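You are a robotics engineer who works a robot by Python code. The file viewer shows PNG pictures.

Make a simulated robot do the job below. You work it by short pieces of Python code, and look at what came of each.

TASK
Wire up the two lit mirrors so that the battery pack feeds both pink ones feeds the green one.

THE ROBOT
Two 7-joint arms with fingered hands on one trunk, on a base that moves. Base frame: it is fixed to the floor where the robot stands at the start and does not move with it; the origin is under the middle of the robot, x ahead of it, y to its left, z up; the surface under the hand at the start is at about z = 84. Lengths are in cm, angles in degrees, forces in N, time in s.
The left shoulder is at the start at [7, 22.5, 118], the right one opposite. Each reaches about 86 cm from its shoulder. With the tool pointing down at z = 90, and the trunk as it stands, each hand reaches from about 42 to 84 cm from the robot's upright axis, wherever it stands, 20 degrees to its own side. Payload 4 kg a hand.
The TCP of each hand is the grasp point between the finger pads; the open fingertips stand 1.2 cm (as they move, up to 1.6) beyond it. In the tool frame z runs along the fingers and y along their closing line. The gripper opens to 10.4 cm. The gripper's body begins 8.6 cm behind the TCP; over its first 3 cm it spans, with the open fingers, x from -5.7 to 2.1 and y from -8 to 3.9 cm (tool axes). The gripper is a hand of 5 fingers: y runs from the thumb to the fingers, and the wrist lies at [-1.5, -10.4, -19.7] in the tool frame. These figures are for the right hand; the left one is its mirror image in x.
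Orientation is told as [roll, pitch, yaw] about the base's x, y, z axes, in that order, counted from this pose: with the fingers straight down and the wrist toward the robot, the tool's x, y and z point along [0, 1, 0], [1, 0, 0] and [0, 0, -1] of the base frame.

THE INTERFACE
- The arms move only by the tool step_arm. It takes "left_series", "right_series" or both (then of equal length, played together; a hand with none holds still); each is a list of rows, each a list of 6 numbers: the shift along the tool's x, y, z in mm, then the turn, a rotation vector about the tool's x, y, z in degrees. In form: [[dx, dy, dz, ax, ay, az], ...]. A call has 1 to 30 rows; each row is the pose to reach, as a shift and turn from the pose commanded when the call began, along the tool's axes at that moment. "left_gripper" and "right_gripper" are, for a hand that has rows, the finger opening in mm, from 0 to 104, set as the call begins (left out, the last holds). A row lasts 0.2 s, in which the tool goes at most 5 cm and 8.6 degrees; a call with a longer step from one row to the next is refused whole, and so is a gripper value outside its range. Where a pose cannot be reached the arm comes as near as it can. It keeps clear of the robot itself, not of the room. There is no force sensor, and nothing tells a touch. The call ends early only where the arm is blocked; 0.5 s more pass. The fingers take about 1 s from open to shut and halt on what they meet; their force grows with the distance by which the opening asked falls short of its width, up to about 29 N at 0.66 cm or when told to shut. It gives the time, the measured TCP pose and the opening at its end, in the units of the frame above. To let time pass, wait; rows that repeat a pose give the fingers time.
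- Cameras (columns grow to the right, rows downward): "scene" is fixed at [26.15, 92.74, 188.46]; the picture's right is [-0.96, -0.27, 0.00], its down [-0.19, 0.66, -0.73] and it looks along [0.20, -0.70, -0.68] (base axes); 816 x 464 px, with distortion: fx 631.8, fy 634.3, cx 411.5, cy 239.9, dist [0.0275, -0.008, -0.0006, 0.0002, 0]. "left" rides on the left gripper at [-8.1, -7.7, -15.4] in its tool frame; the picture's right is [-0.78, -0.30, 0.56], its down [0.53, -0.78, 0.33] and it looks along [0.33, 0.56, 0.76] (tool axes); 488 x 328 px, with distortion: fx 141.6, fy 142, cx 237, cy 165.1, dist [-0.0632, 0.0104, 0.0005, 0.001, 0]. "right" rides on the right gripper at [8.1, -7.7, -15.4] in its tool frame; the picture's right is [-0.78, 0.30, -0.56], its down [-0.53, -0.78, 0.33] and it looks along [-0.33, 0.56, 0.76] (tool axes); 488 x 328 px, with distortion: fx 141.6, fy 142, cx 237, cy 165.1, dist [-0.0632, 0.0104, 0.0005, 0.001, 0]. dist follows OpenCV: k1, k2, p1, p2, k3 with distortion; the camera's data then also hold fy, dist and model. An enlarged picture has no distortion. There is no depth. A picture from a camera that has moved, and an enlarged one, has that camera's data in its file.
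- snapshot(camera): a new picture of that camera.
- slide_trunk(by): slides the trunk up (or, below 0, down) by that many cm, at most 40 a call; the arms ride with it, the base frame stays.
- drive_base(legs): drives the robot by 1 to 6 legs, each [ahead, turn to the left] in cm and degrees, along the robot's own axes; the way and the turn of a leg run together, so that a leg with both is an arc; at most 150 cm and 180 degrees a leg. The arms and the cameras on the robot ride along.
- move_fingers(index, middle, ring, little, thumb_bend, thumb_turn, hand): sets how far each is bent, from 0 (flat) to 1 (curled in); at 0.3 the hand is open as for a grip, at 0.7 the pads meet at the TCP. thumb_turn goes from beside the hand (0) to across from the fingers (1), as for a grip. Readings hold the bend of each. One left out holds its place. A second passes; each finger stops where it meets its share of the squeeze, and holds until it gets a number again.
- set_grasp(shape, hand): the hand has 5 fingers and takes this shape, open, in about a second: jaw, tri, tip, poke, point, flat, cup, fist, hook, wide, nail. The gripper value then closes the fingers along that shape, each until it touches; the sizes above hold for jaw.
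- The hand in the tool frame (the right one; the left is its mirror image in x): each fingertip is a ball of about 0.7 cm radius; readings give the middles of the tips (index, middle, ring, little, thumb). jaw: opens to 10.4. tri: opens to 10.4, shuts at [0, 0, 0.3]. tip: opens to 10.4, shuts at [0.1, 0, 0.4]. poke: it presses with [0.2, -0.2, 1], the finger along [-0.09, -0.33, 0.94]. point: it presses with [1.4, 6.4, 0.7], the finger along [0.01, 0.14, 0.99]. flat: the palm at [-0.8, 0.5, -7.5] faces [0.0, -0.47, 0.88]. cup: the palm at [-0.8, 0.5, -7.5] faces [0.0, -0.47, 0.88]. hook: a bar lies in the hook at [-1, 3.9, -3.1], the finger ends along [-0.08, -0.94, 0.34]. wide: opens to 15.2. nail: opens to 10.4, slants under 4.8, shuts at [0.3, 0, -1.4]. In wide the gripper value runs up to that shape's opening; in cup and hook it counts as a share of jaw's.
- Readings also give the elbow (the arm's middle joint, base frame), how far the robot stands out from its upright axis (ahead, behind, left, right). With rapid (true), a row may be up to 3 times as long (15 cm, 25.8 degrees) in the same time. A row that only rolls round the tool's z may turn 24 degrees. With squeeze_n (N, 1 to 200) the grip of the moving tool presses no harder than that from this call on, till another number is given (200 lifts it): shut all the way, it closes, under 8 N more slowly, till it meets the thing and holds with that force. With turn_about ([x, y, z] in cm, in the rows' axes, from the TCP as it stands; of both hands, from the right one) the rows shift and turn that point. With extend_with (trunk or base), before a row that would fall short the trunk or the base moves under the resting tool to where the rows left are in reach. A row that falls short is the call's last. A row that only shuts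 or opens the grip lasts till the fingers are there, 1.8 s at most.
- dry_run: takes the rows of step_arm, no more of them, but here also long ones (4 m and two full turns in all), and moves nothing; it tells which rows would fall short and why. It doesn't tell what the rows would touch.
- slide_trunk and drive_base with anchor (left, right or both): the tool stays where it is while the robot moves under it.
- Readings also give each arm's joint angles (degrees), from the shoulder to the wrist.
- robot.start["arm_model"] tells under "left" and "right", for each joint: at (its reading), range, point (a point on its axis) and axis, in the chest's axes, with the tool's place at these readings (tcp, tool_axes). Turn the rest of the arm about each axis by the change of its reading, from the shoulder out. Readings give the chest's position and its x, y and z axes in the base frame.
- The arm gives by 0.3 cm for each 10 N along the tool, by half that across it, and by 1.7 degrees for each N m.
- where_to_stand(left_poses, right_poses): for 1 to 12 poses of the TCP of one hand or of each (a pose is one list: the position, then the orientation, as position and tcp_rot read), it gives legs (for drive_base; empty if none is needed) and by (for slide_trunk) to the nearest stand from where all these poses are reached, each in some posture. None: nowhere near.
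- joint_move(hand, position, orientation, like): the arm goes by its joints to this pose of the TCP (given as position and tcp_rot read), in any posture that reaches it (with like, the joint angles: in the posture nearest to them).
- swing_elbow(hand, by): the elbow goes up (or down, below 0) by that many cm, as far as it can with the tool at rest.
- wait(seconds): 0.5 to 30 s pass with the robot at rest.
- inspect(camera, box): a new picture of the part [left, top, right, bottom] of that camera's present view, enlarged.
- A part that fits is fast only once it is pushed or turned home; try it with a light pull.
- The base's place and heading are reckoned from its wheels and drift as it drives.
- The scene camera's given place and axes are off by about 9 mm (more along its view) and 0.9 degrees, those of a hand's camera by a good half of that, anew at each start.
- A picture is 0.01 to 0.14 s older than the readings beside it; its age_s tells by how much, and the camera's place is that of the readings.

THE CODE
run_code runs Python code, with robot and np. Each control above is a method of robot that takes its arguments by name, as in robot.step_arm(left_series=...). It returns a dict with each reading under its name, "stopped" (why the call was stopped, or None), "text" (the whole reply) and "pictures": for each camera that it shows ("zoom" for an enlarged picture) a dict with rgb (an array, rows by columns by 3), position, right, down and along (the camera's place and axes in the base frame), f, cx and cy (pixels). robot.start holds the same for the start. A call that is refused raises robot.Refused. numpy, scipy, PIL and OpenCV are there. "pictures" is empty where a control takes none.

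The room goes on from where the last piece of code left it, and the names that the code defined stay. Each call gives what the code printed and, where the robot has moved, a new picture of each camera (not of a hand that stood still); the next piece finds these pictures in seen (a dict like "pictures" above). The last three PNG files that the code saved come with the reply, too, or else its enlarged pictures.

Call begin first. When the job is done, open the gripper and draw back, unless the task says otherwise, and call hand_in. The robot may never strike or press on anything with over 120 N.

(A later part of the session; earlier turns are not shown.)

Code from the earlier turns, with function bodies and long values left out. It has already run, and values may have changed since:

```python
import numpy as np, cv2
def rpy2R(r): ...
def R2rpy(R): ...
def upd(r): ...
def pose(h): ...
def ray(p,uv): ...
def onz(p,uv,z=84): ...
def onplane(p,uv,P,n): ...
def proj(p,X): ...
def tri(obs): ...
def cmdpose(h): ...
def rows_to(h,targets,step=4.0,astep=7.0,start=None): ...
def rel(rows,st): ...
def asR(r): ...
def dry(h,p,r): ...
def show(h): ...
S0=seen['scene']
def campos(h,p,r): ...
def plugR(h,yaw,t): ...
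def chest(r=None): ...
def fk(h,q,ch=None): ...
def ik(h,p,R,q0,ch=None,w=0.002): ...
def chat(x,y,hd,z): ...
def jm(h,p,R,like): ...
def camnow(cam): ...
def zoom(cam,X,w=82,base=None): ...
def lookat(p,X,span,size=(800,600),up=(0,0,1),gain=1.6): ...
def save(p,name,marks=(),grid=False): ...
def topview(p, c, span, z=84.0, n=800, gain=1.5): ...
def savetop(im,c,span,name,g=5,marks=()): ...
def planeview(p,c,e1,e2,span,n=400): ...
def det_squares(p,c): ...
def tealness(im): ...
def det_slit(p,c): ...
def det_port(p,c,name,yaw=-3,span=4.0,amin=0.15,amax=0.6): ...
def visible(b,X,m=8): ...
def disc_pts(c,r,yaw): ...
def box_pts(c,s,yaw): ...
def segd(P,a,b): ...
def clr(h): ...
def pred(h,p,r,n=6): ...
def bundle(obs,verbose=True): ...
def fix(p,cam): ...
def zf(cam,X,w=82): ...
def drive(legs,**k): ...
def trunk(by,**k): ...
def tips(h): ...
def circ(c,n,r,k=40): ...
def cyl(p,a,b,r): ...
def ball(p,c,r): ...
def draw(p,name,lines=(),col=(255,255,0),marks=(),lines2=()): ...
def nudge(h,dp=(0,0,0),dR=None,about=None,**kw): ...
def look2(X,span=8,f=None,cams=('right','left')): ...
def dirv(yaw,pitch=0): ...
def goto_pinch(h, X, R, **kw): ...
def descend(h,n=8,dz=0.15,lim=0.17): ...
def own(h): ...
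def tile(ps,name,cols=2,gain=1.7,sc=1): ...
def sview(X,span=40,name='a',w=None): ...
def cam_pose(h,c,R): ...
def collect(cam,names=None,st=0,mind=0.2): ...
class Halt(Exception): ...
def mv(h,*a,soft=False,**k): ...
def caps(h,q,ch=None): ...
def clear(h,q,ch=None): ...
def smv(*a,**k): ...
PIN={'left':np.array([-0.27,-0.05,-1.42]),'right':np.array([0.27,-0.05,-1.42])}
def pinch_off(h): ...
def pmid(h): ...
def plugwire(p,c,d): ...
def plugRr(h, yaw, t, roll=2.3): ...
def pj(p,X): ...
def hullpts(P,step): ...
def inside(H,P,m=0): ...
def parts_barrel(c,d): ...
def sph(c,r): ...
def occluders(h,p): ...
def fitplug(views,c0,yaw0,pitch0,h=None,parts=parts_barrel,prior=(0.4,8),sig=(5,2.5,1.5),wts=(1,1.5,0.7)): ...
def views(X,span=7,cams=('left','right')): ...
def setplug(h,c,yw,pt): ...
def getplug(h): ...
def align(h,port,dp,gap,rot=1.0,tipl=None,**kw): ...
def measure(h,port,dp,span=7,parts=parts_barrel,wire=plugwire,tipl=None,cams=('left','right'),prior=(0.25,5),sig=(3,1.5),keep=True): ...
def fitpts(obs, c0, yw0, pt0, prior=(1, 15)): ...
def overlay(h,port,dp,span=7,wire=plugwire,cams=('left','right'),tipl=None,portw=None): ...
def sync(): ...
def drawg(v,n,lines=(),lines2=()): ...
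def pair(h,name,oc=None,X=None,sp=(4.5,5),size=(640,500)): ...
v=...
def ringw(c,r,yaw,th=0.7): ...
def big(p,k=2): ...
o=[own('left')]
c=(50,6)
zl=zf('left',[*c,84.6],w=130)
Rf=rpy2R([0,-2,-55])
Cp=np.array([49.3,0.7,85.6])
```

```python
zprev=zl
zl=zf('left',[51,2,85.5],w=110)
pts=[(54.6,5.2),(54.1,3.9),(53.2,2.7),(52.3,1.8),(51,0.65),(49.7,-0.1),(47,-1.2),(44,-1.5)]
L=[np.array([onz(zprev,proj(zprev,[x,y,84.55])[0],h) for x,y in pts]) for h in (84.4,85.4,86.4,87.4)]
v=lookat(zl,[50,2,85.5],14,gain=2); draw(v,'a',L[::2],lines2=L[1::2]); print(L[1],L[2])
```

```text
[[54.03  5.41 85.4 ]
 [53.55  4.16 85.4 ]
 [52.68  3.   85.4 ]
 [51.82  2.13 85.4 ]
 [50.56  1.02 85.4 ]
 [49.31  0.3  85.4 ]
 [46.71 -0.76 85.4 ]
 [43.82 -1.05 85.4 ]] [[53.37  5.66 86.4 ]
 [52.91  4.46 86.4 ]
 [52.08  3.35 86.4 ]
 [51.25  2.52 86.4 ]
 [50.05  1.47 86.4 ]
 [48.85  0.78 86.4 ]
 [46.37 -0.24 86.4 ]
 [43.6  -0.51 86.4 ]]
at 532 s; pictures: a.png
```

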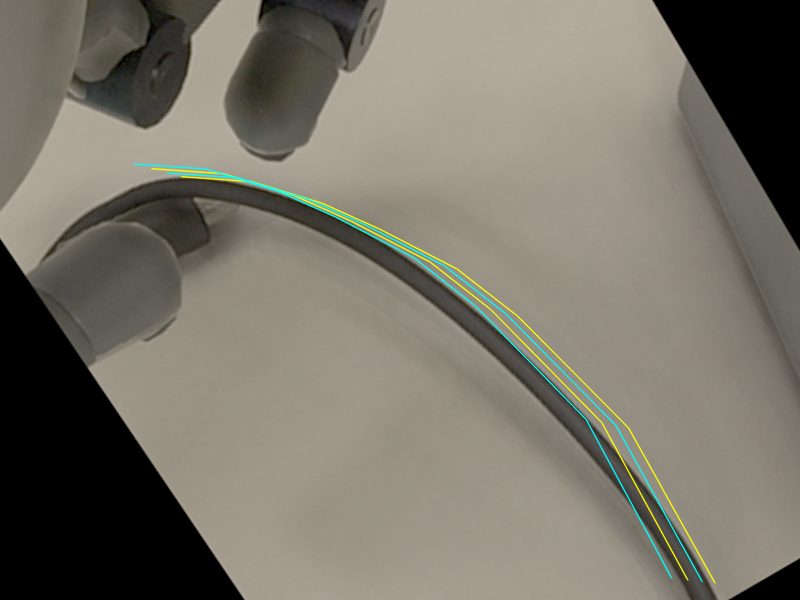

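```python
Rf=rpy2R([0,-2,-42]); Cp=np.array([51.2,2.0,85.55])
mv('left',grip=22,hold=1,quiet=True)
goto_pinch('left',Cp+[0,0,2.5],Rf,step=1.5); print(clr('left'))
goto_pinch('left',Cp,Rf,step=0.7); print(clr('left'))
o=[own('left')]
x=mv('left',grip=0,hold=5,squeeze_n=4); o.append(own('left'))
x=nudge('left',[-1.5,0.5,1.0],step=0.7); o.append(own('left')); tile(o,'a')
```

```text
left [51.5, 2.24, 86.72] [-0.3, -2.0, -41.8] open 2.22 J [70.8, 10.6, -80.9, 54.1, 71.4, -44.4, 0.9] el [20.33, 30.04, 110.42] t 533.9 stop None
[(2.9, 'knuck', 'bat'), (3.3, 'pip', 'bat'), (4.5, 'tips', 'bat')]
left [51.34, 1.89, 84.27] [-0.4, -1.9, -42.0] open 2.22 J [68.6, 9.1, -80.9, 51.2, 70.8, -42.1, -0.7] el [20.16, 29.51, 109.1] t 535.4 stop None
[(2.0, 'knuck', 'bat'), (2.6, 'pip', 'bat'), (4.4, 'tips', 'bat')]
left [51.35, 1.9, 84.28] [-0.4, -1.9, -42.0] open 0.0 J [68.6, 9.1, -80.9, 51.3, 70.8, -42.1, -0.7] el [20.16, 29.51, 109.1] t 537.8 stop None
left [49.81, 2.37, 85.47] [-0.3, -1.9, -41.8] open 0.0 J [69.9, 13.1, -83.2, 59.4, 68.8, -43.0, 5.7] el [19.96, 31.53, 109.79] t 538.8 stop None
at 539 s; pictures: scene, left, a.png
```

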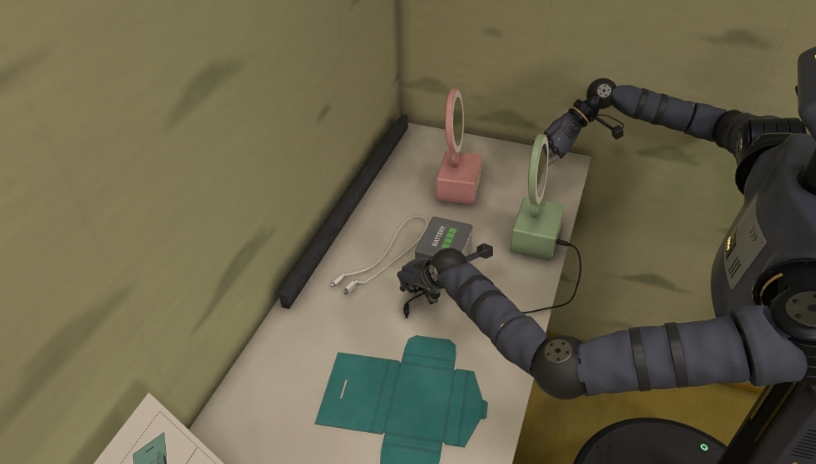

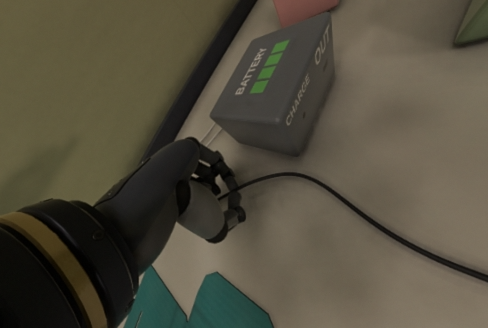

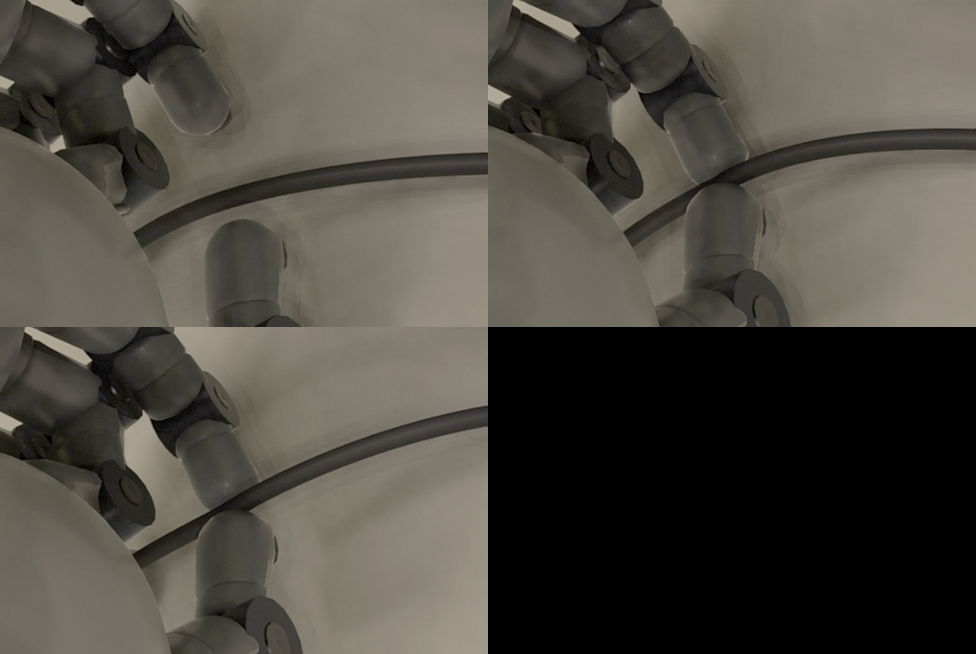

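```python
goto_pinch('left',[46,7,87],rpy2R([0,-2,-80]),step=1,astep=5)
sview([46,6,86],span=30,name='a')
goto_pinch('left',[37,9,86],rpy2R([0,-2,-105]),step=1,astep=5); print(clr('left'))
sview([42,6,86],span=30,name='b')
```

```text
left [46.3, 6.89, 85.53] [-0.2, -2.6, -80.0] open 0.0 J [66.4, 16.2, -71.5, 52.3, 98.0, -60.1, -57.3] el [19.16, 33.46, 108.49] t 540.8 stop None
left [37.37, 8.94, 84.54] [0.0, -2.1, -104.8] open 0.0 J [62.9, 24.3, -72.8, 67.9, 102.4, -70.6, -72.6] el [16.86, 37.72, 106.98] t 543.3 stop None
[(5.4, 'knuck', 'table'), (6.1, 'wrist', 'table'), (7.7, 'knuck', 'bat')]
at 543 s; pictures: scene, left, a.png, b.png
```

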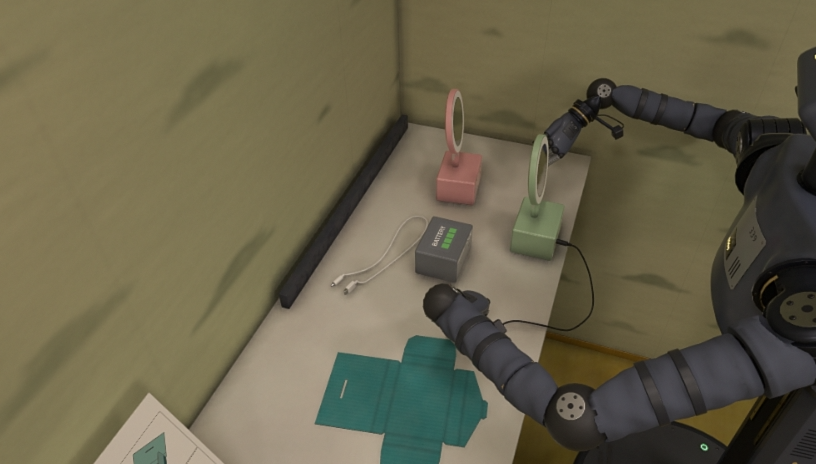

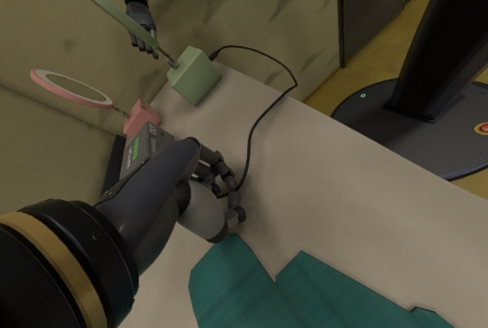

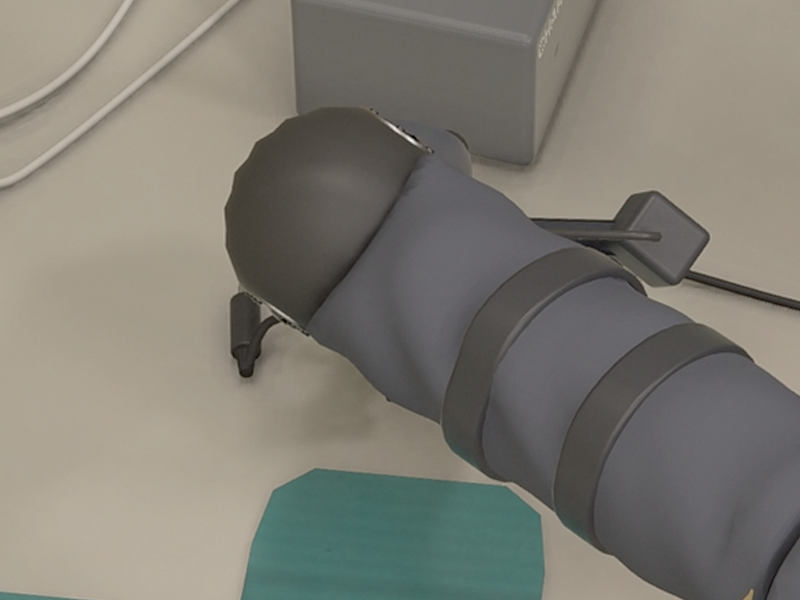

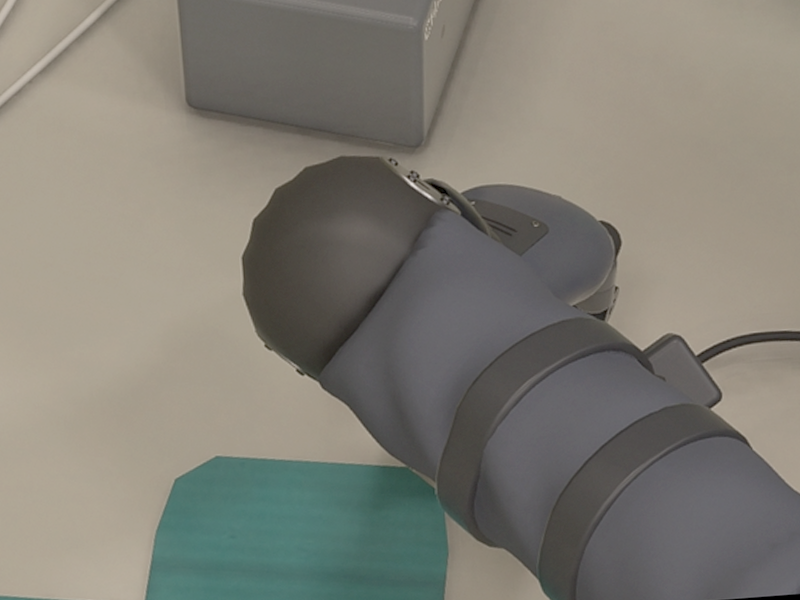

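```python
goto_pinch('left',[37,9,86],plugR('left',-5,35),step=1,astep=6); print(clr('left'))
c=(43,8); zl=zf('left',[*c,84.75]); draw(lookat(zl,[43,8,85],12,gain=2),'a'); sview([42,6,86],span=30,name='b')
```

```text
left [37.81, 8.87, 84.88] [34.9, -0.3, -95.0] open 0.0 J [53.1, 39.3, -75.1, 100.5, 60.8, -36.5, -48.9] el [10.87, 45.55, 105.3] t 545.2 stop None
[(3.9, 'knuck', 'table'), (5.6, 'wrist', 'table'), (6.8, 'cam', 'table')]
at 546 s; pictures: scene, left, a.png, b.png
```

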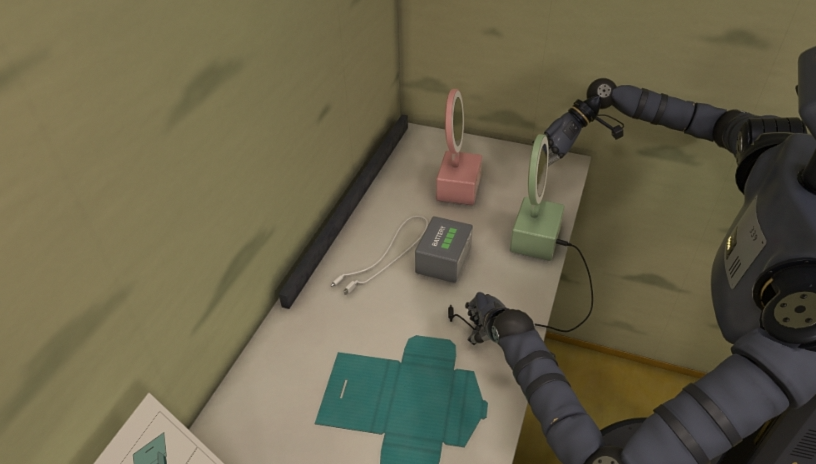

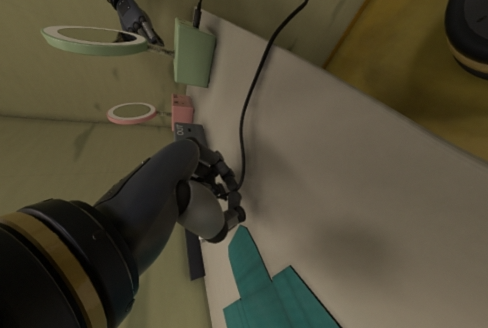

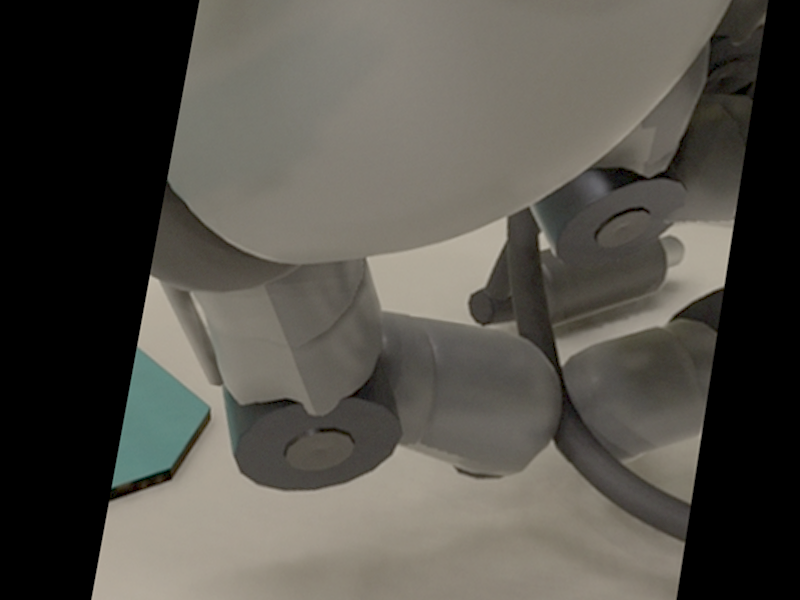

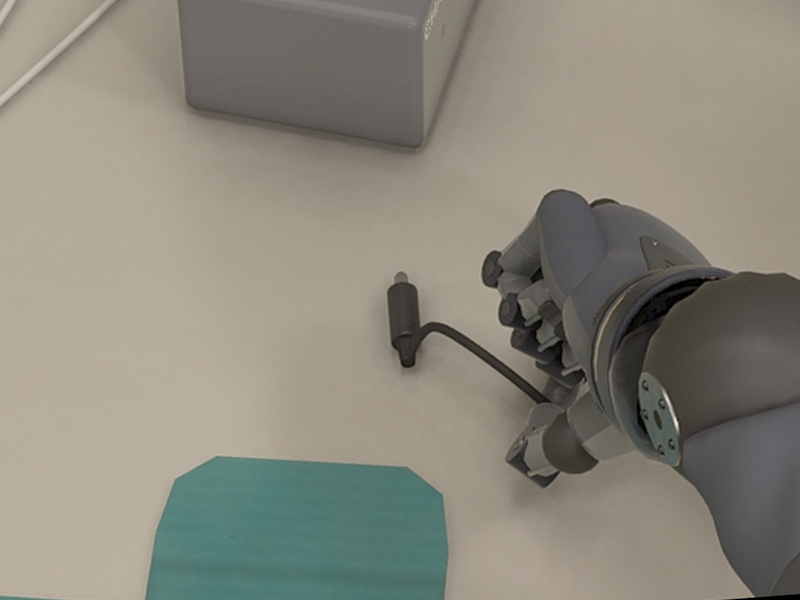

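```python
goto_pinch('left',[37.5,10.3,85.05],plugR('left',-5,35),step=0.6)
x=mv('left',grip=8,hold=8,squeeze_n=200); o=[own('left')]
sview([36,4,86],span=40,name='a')
upd(robot.wait(seconds=4)); sview([36,4,86],span=40,name='b'); o.append(own('left')); tile(o,'c')
```

```text
left [38.68, 10.18, 83.95] [34.9, -0.3, -94.9] open 0.0 J [53.2, 40.0, -75.6, 98.0, 64.7, -34.6, -53.4] el [10.73, 45.82, 105.19] t 546.6 stop None
left [38.66, 10.14, 83.97] [34.9, -0.3, -94.9] open 0.95 J [53.2, 40.0, -75.6, 98.0, 64.6, -34.6, -53.4] el [10.73, 45.82, 105.19] t 549.2 stop None
at 553 s; pictures: scene, left, a.png, b.png, c.png
```

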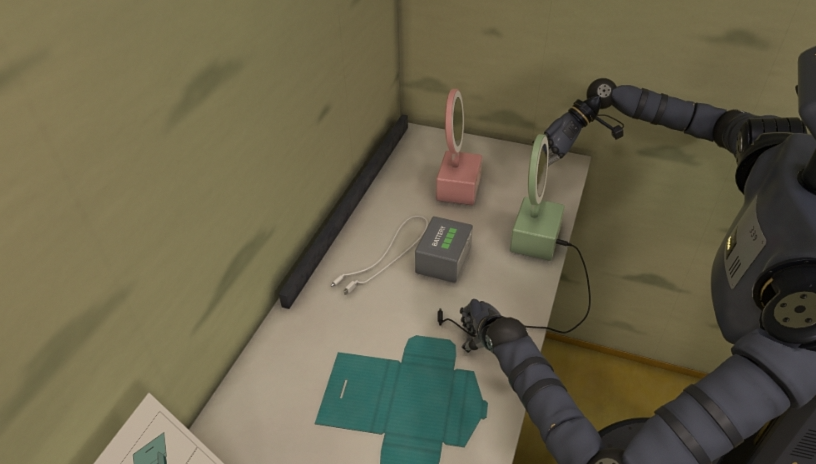

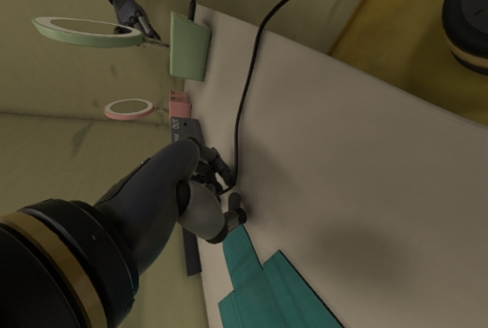

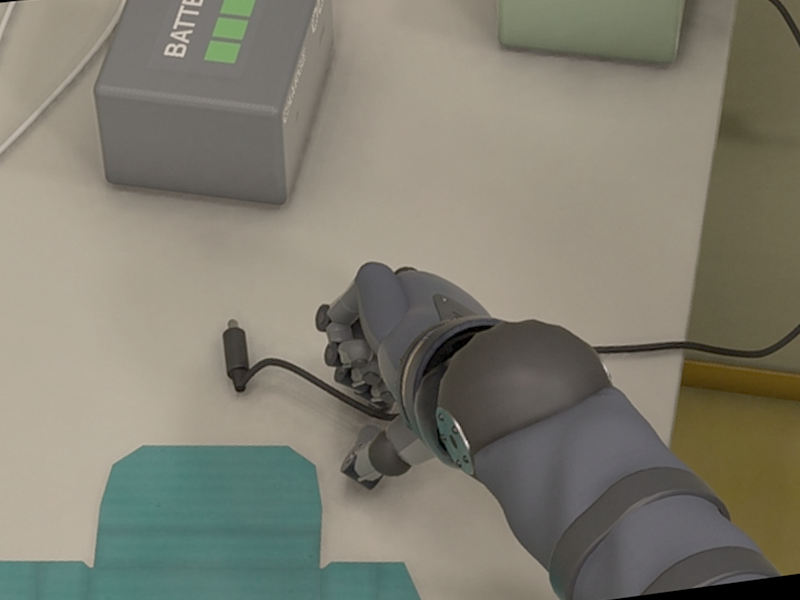

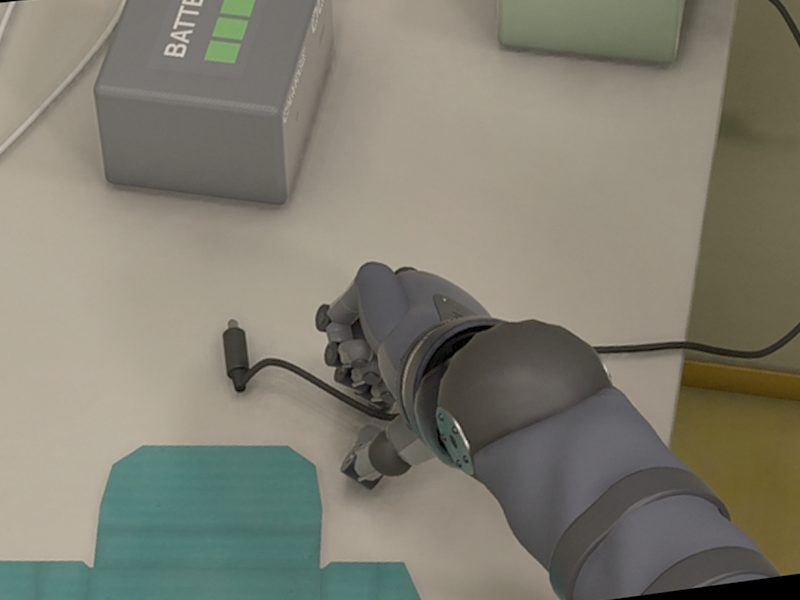

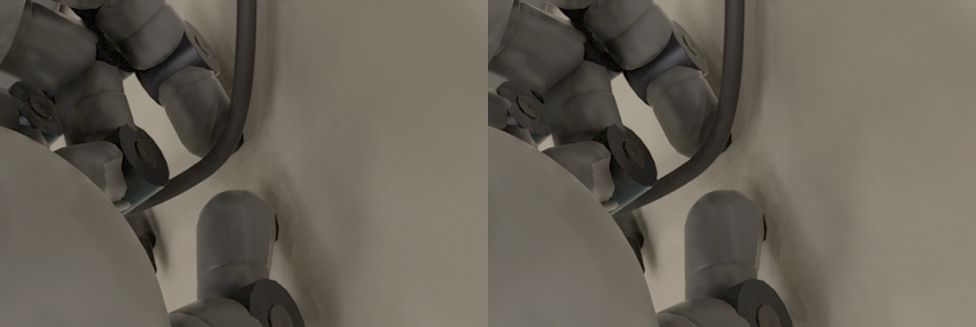

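```python
x=mv('left',grip=26,hold=5,quiet=True)
nudge('left',[0.5,-0.8,0.2],step=0.3,quiet=True)
nudge('left',[0,0,5],step=0.6,hold=3,quiet=True)
smv('left',[38,24,100],plugR('left',20,20))
sview([36,4,86],span=40,name='a')
```

```text
left [38.07, 24.29, 99.81] [19.7, -0.3, -69.8] open 2.57 J [66.7, 58.1, -63.8, 108.1, 80.5, -57.8, -30.7] el [6.85, 52.95, 114.03] t 561.9 stop None
   clear [(19.9, 'knuck', 'table'), (21.4, 'wrist', 'table'), (25.8, 'cam', 'table')]
at 563 s; pictures: scene, left, a.png
```

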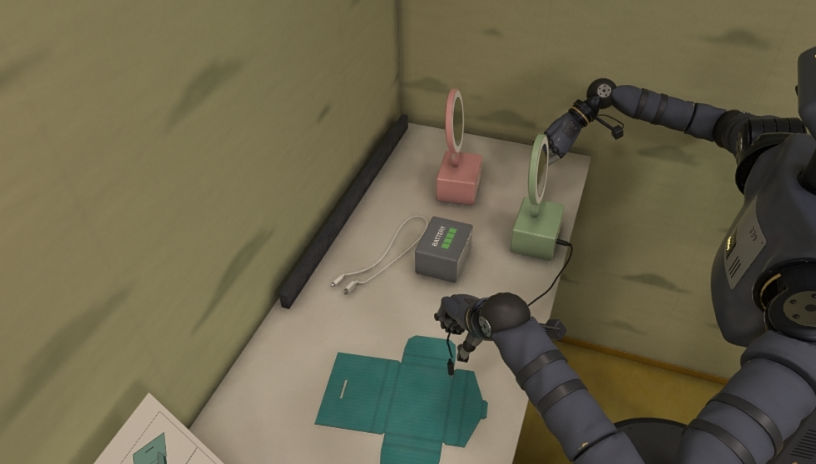

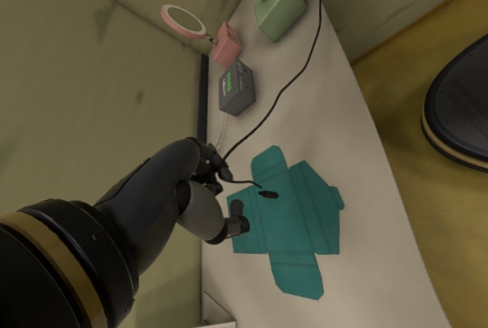

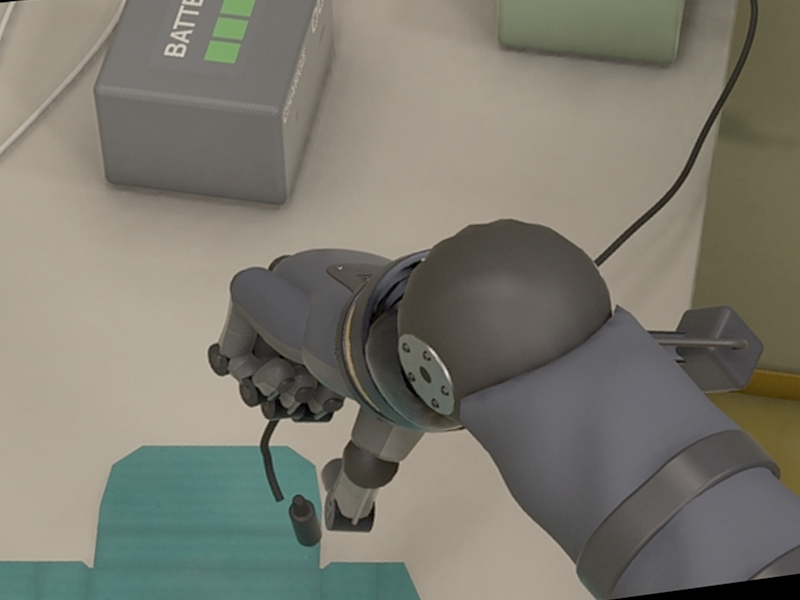

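```python
nudge('left',[1,-15,-2],step=1.0,hold=6)
sview([40,6,90],span=35,name='a'); fl=fix(camnow('left'),'left'); sc=camnow('scene')
draw(lookat(zf('left',pmid('left')+[0,-2,-4],w=140),pmid('left')+[0,-2,-4],22,gain=2),'b')
```

```text
left [38.93, 9.06, 98.16] [19.7, -0.3, -69.8] open 2.56 J [69.9, 36.2, -70.9, 105.2, 62.3, -61.3, -9.8] el [15.52, 43.99, 111.62] t 570.5 stop None
at 573 s; pictures: scene, left, a.png, b.png
```

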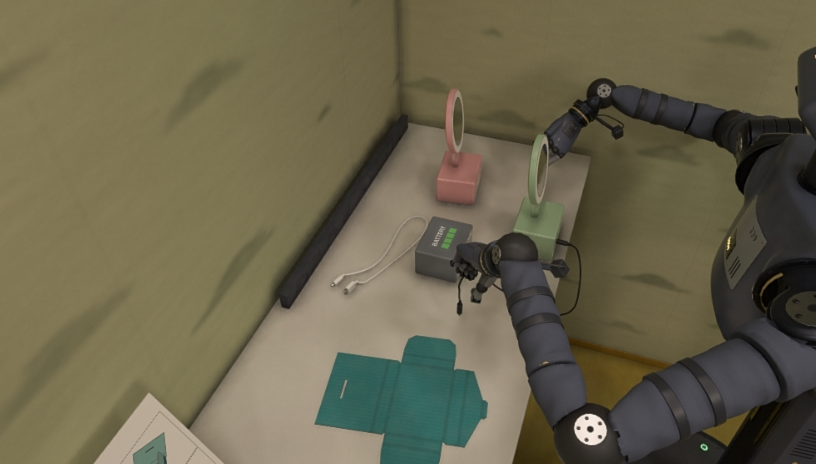

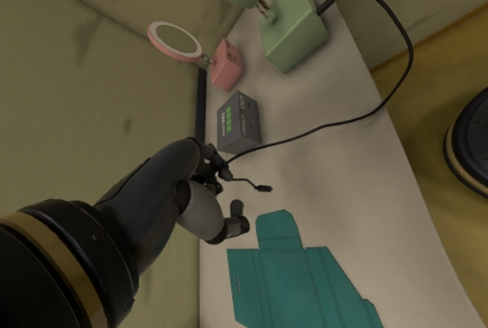

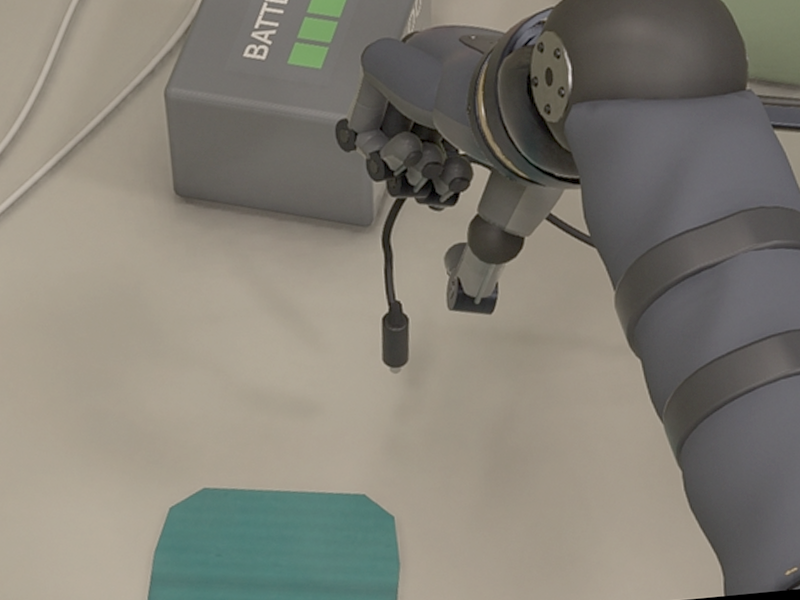

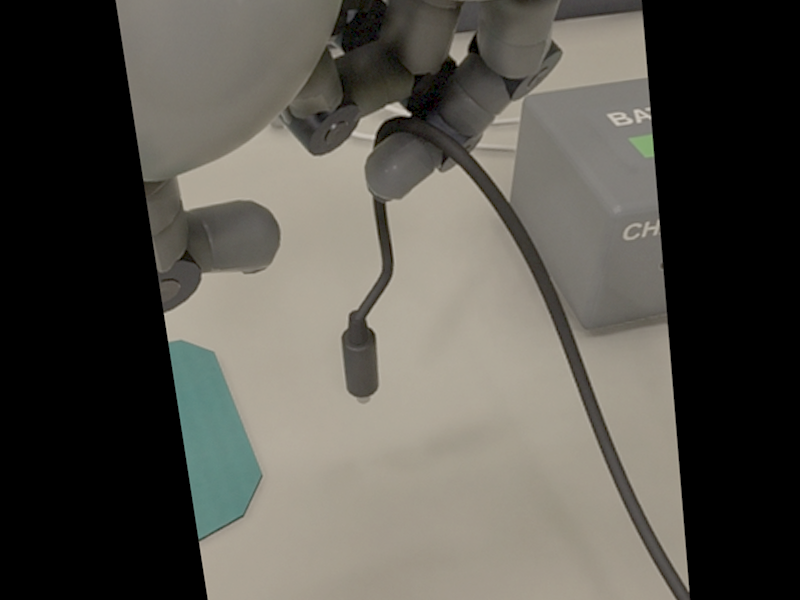

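```python
v=lookat(zf('left',pmid('left')+[0,-2,-4],w=140),pmid('left')+[0,-2,-4],22,gain=2)
vs=lookat(zoom('scene',[40,6,90],w=220,base=S0),[40,6,90],35)
Xt,e=tri([(v,(364,402)),(vs,(396,372))]); print(Xt,e, onplane(v,(364,402),tips('left')[0]+[1.3,0,0],dirv(0)))
nudge('left',[1,-3,84.5-Xt[2]+0.8],step=0.8,hold=2,quiet=True)
sview([40,4,87],span=25,name='a')
```

```text
[40.2   7.78 87.98] [0.61, 0.61] [40.24  7.51 88.73]
at 576 s; pictures: scene, left, a.png
```

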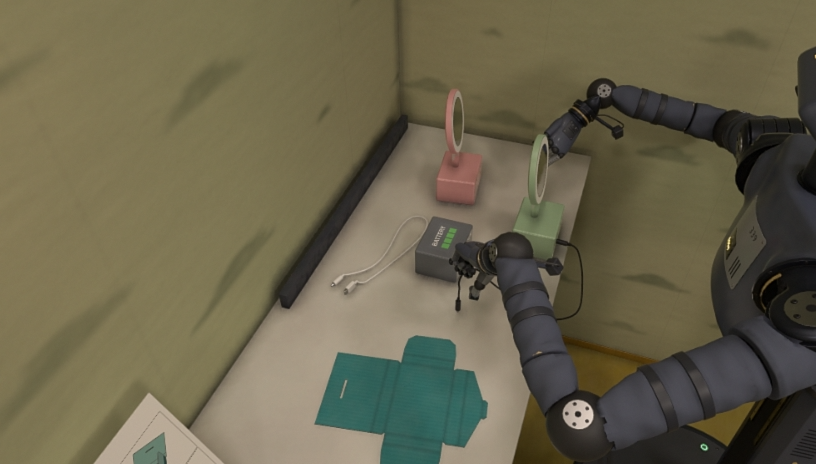

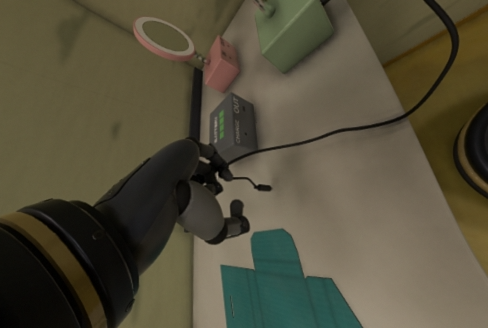

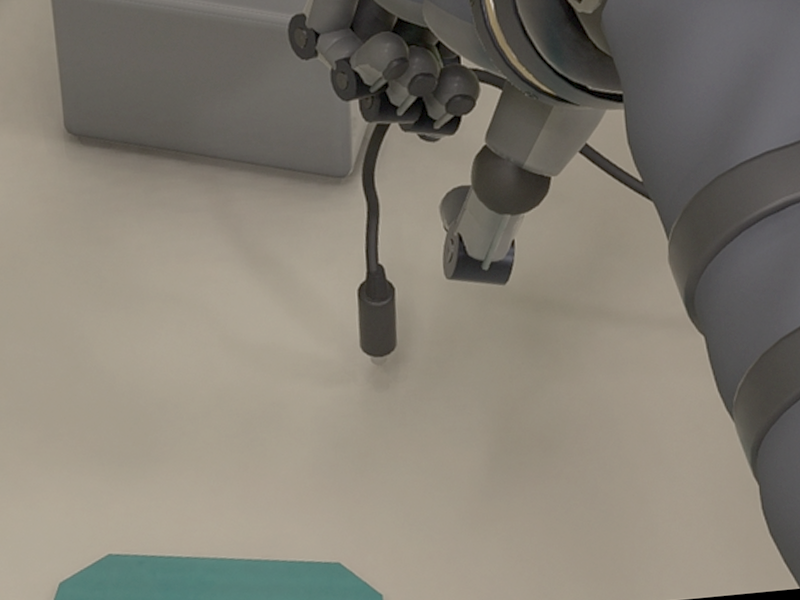

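```python
p,R=cmdpose('left')
W=np.cumsum([[0.5,-1.0,-0.5],[-1,0.8,-1.4],[-2.3,1.9,-1.4],[-1.3,1.0,-2.3]],0)
mv('left',p+W[-1],R,via=[(p+w,R) for w in W[:-1]],step=0.35)
sview([40,5,87],span=25,name='a')
draw(lookat(zf('left',[40,5,86],w=140),[40,5,86],18,gain=2),'b')
```

```text
left [35.71, 8.6, 89.55] [19.6, -0.4, -70.0] open 2.56 J [59.9, 37.1, -74.6, 108.2, 50.1, -55.1, -5.4] el [13.38, 44.27, 107.23] t 583.8 stop None
at 584 s; pictures: scene, left, a.png, b.png
```

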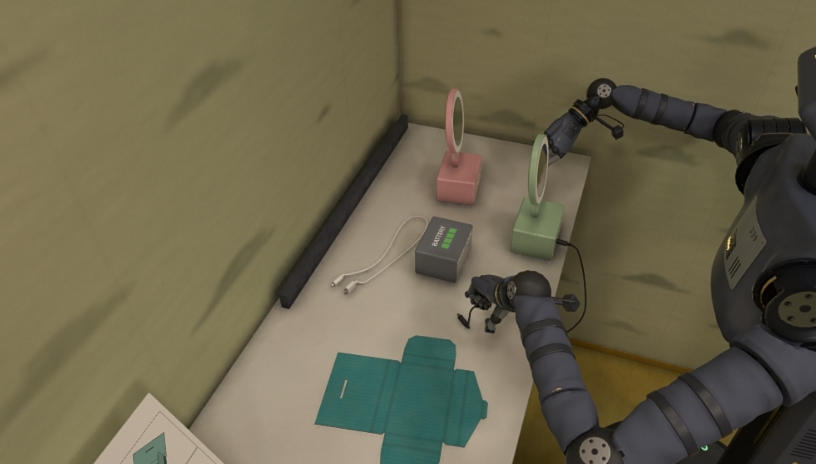

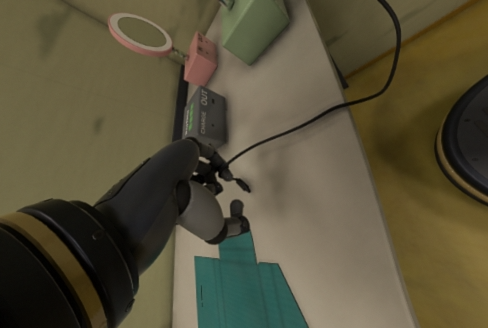

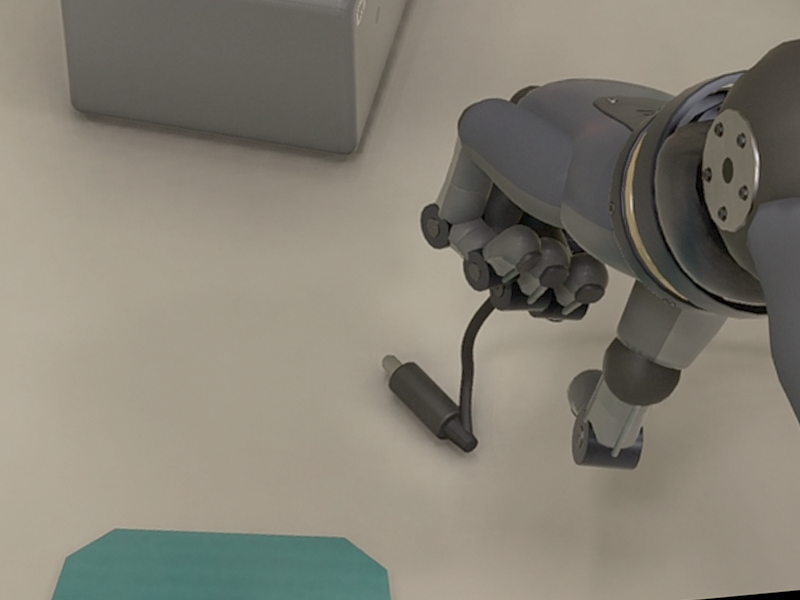

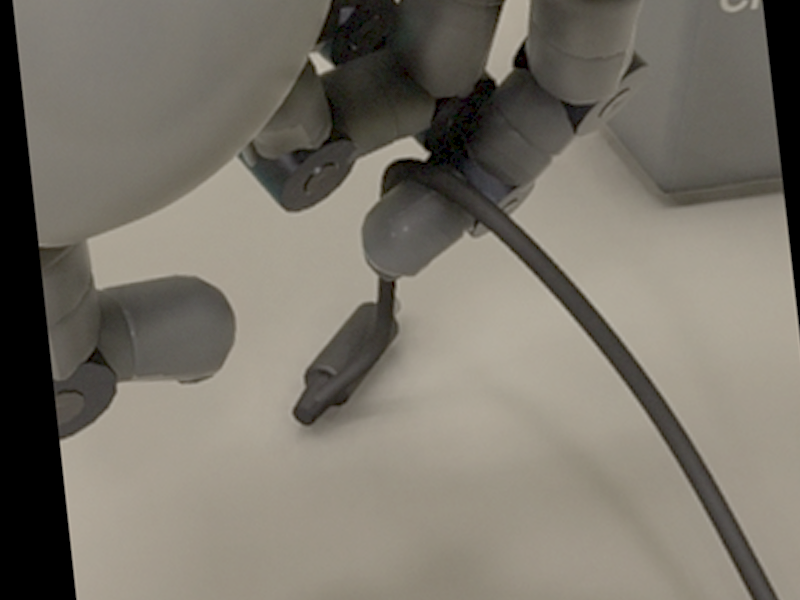

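```python
nudge('left',[1,-1,6.5],step=0.8,quiet=True)
print(dry('left',[54,11,96],cmdpose('left')[1])[:100])
mv('left',[53,11,96],step=1.0,hold=3)
sview([36,-3,87],span=50,name='a')
```

```text
every row is in reach
left fingertips at the last pose, as now bent (base frame): [[54.0, 8.9, 97.0]
left [52.69, 10.85, 95.77] [19.6, -0.4, -70.0] open 2.56 J [73.0, 23.0, -69.6, 66.7, 75.8, -54.6, -38.7] el [19.02, 37.13, 112.21] t 591.1 stop None
at 592 s; pictures: scene, left, a.png
```

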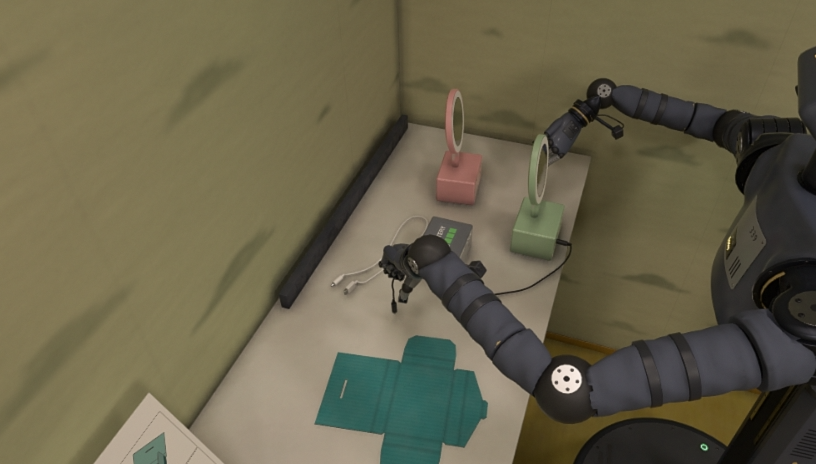

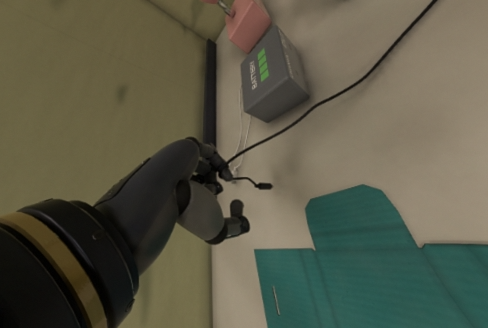

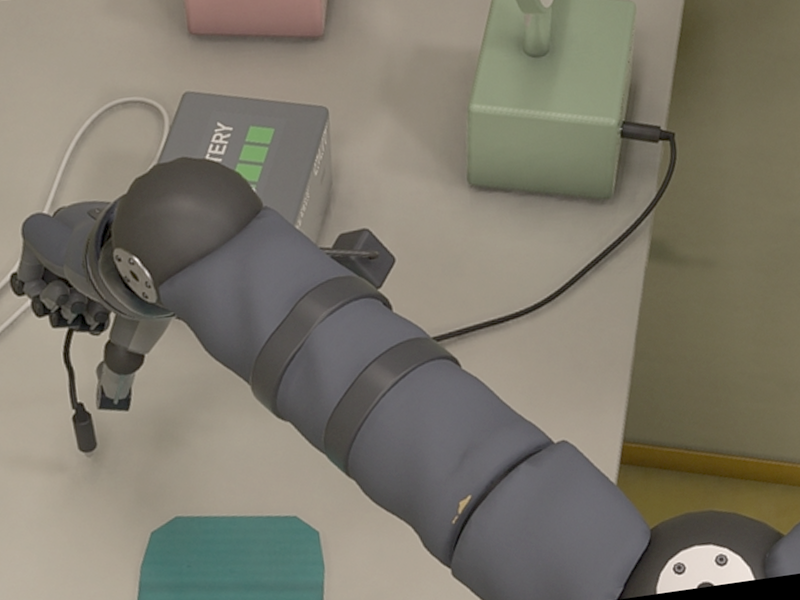

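```python
mv('left',[45,3.5,95.6],step=0.7,hold=4,quiet=True)
p,R=cmdpose('left')
W=np.cumsum([[0.3,-0.5,-0.7],[-1,0.8,-1.4],[-2.3,1.9,-1.4],[-1.3,1.0,-2.3],[-2.5,4.0,-2.5],[-1,1.5,-2.0]],0)
mv('left',p+W[-1],R,via=[(p+w,R) for w in W[:-1]],step=0.4); print(clr('left'),tips('left')[0])
sview([38,0,87],span=40,name='a')
draw(lookat(zf('left',[40,6,86],w=160),[40,6,86],20,gain=2),'b')
```

```text
left [37.11, 11.98, 85.2] [19.6, -0.4, -70.0] open 2.52 J [57.0, 40.7, -76.7, 103.3, 51.8, -46.9, -11.6] el [11.48, 45.94, 106.78] t 608.4 stop None
[(5.3, 'knuck', 'table'), (6.8, 'wrist', 'table'), (11.2, 'cam', 'table')] [37.12  9.91 86.41]
at 608 s; pictures: scene, left, a.png, b.png
```

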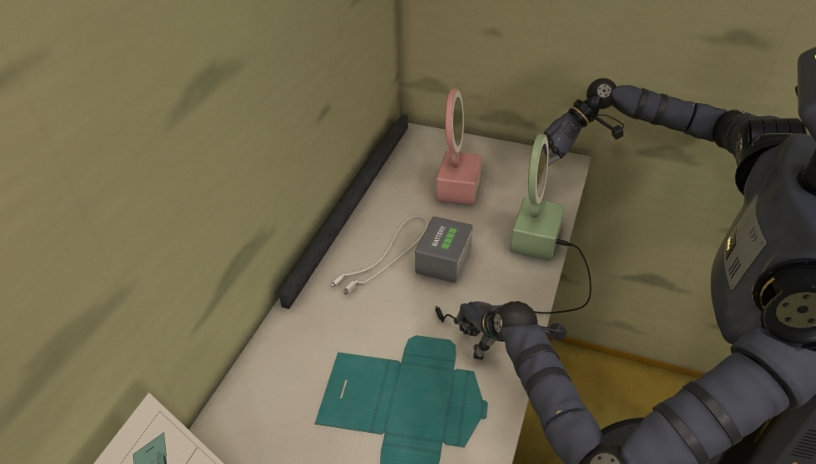

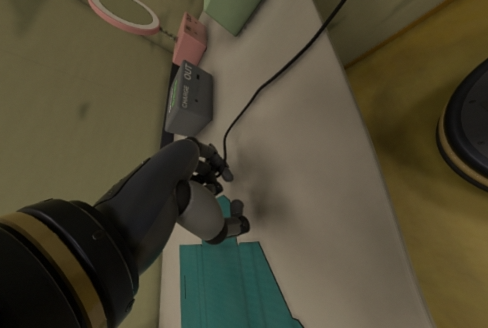

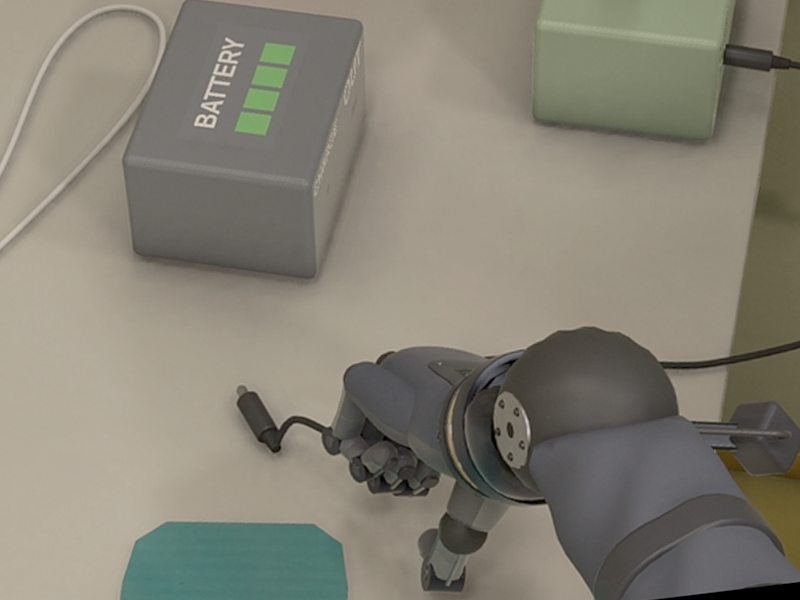

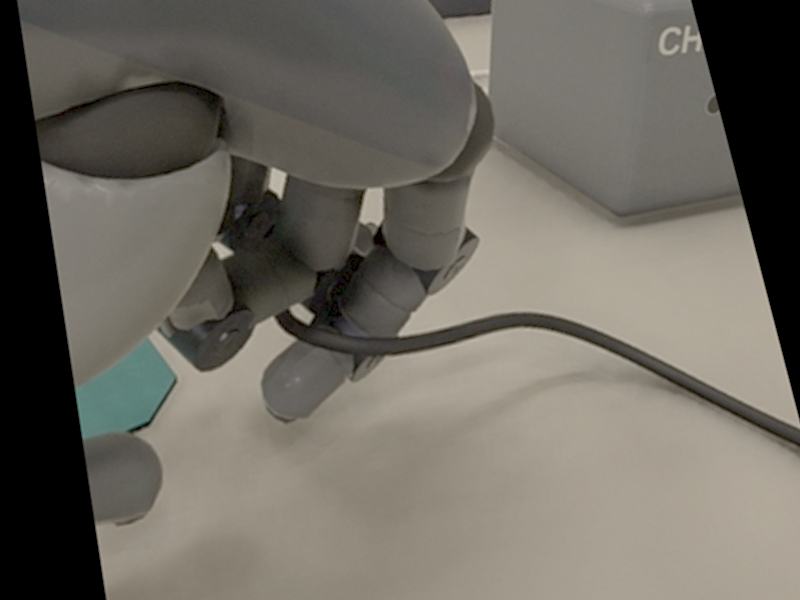

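```python
nudge('left',[0,1.5,0.8],step=0.5,quiet=True)
x=mv('left',grip=80,hold=7); print(tips('left')[[0,4]])
sview([38,0,87],span=40,name='a')
X=tips('left')[0]; draw(lookat(zf('left',X,w=160),X,16,gain=2),'b')
```

```text
left [36.94, 13.59, 85.88] [19.6, -0.4, -70.0] open 8.04 J [57.5, 43.3, -76.2, 104.6, 54.0, -46.6, -13.2] el [10.72, 47.06, 107.73] t 612.3 stop None
[[38.67  9.19 85.47]
 [35.4  18.14 85.54]]
at 612 s; pictures: scene, left, a.png, b.png
```

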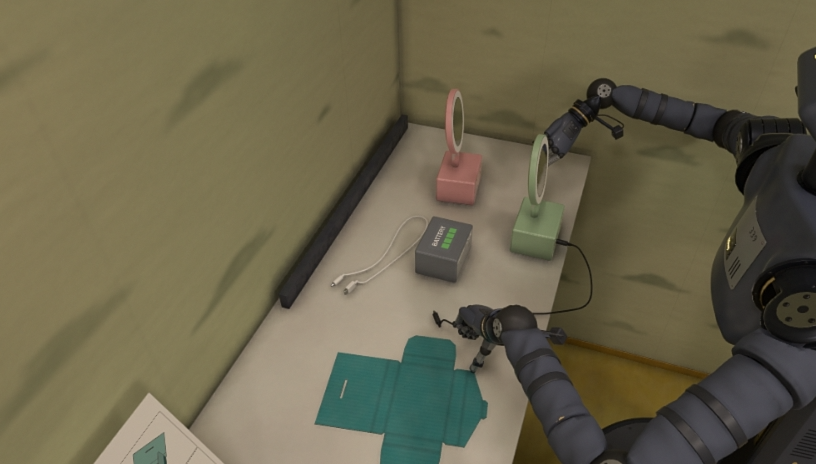

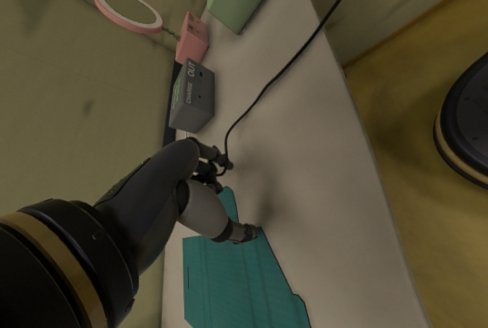

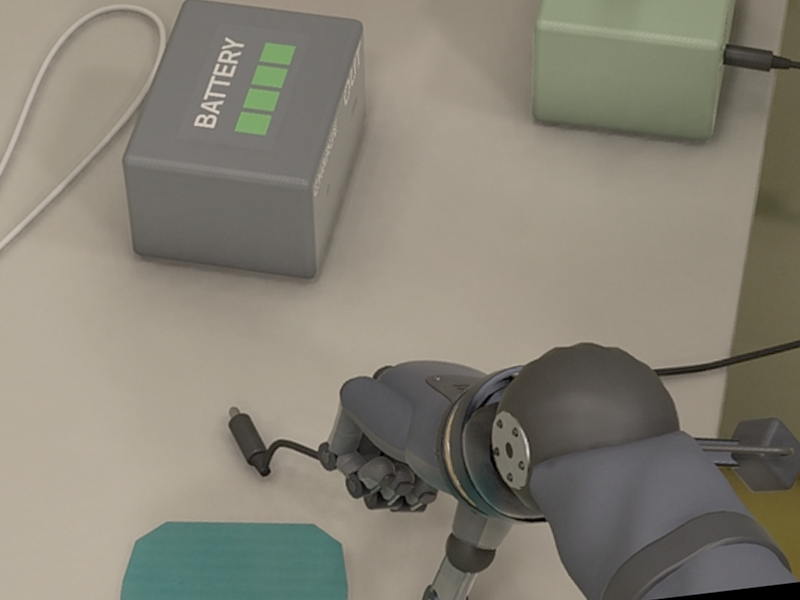

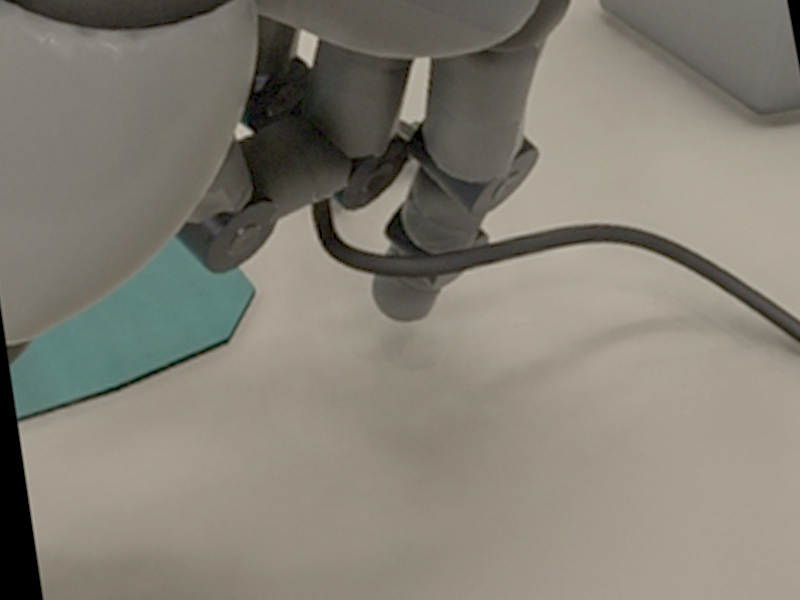

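```python
nudge('left',[0.5,-0.6,2],step=0.4,quiet=True); nudge('left',[0,0,4],step=0.7,quiet=True)
X=tips('left')[0]-[0,0,4]; draw(lookat(zf('left',X,w=160),X,20,gain=2),'b')
sview([38,0,87],span=40,name='a')
```

```text
at 616 s; pictures: scene, left, b.png, a.png
```

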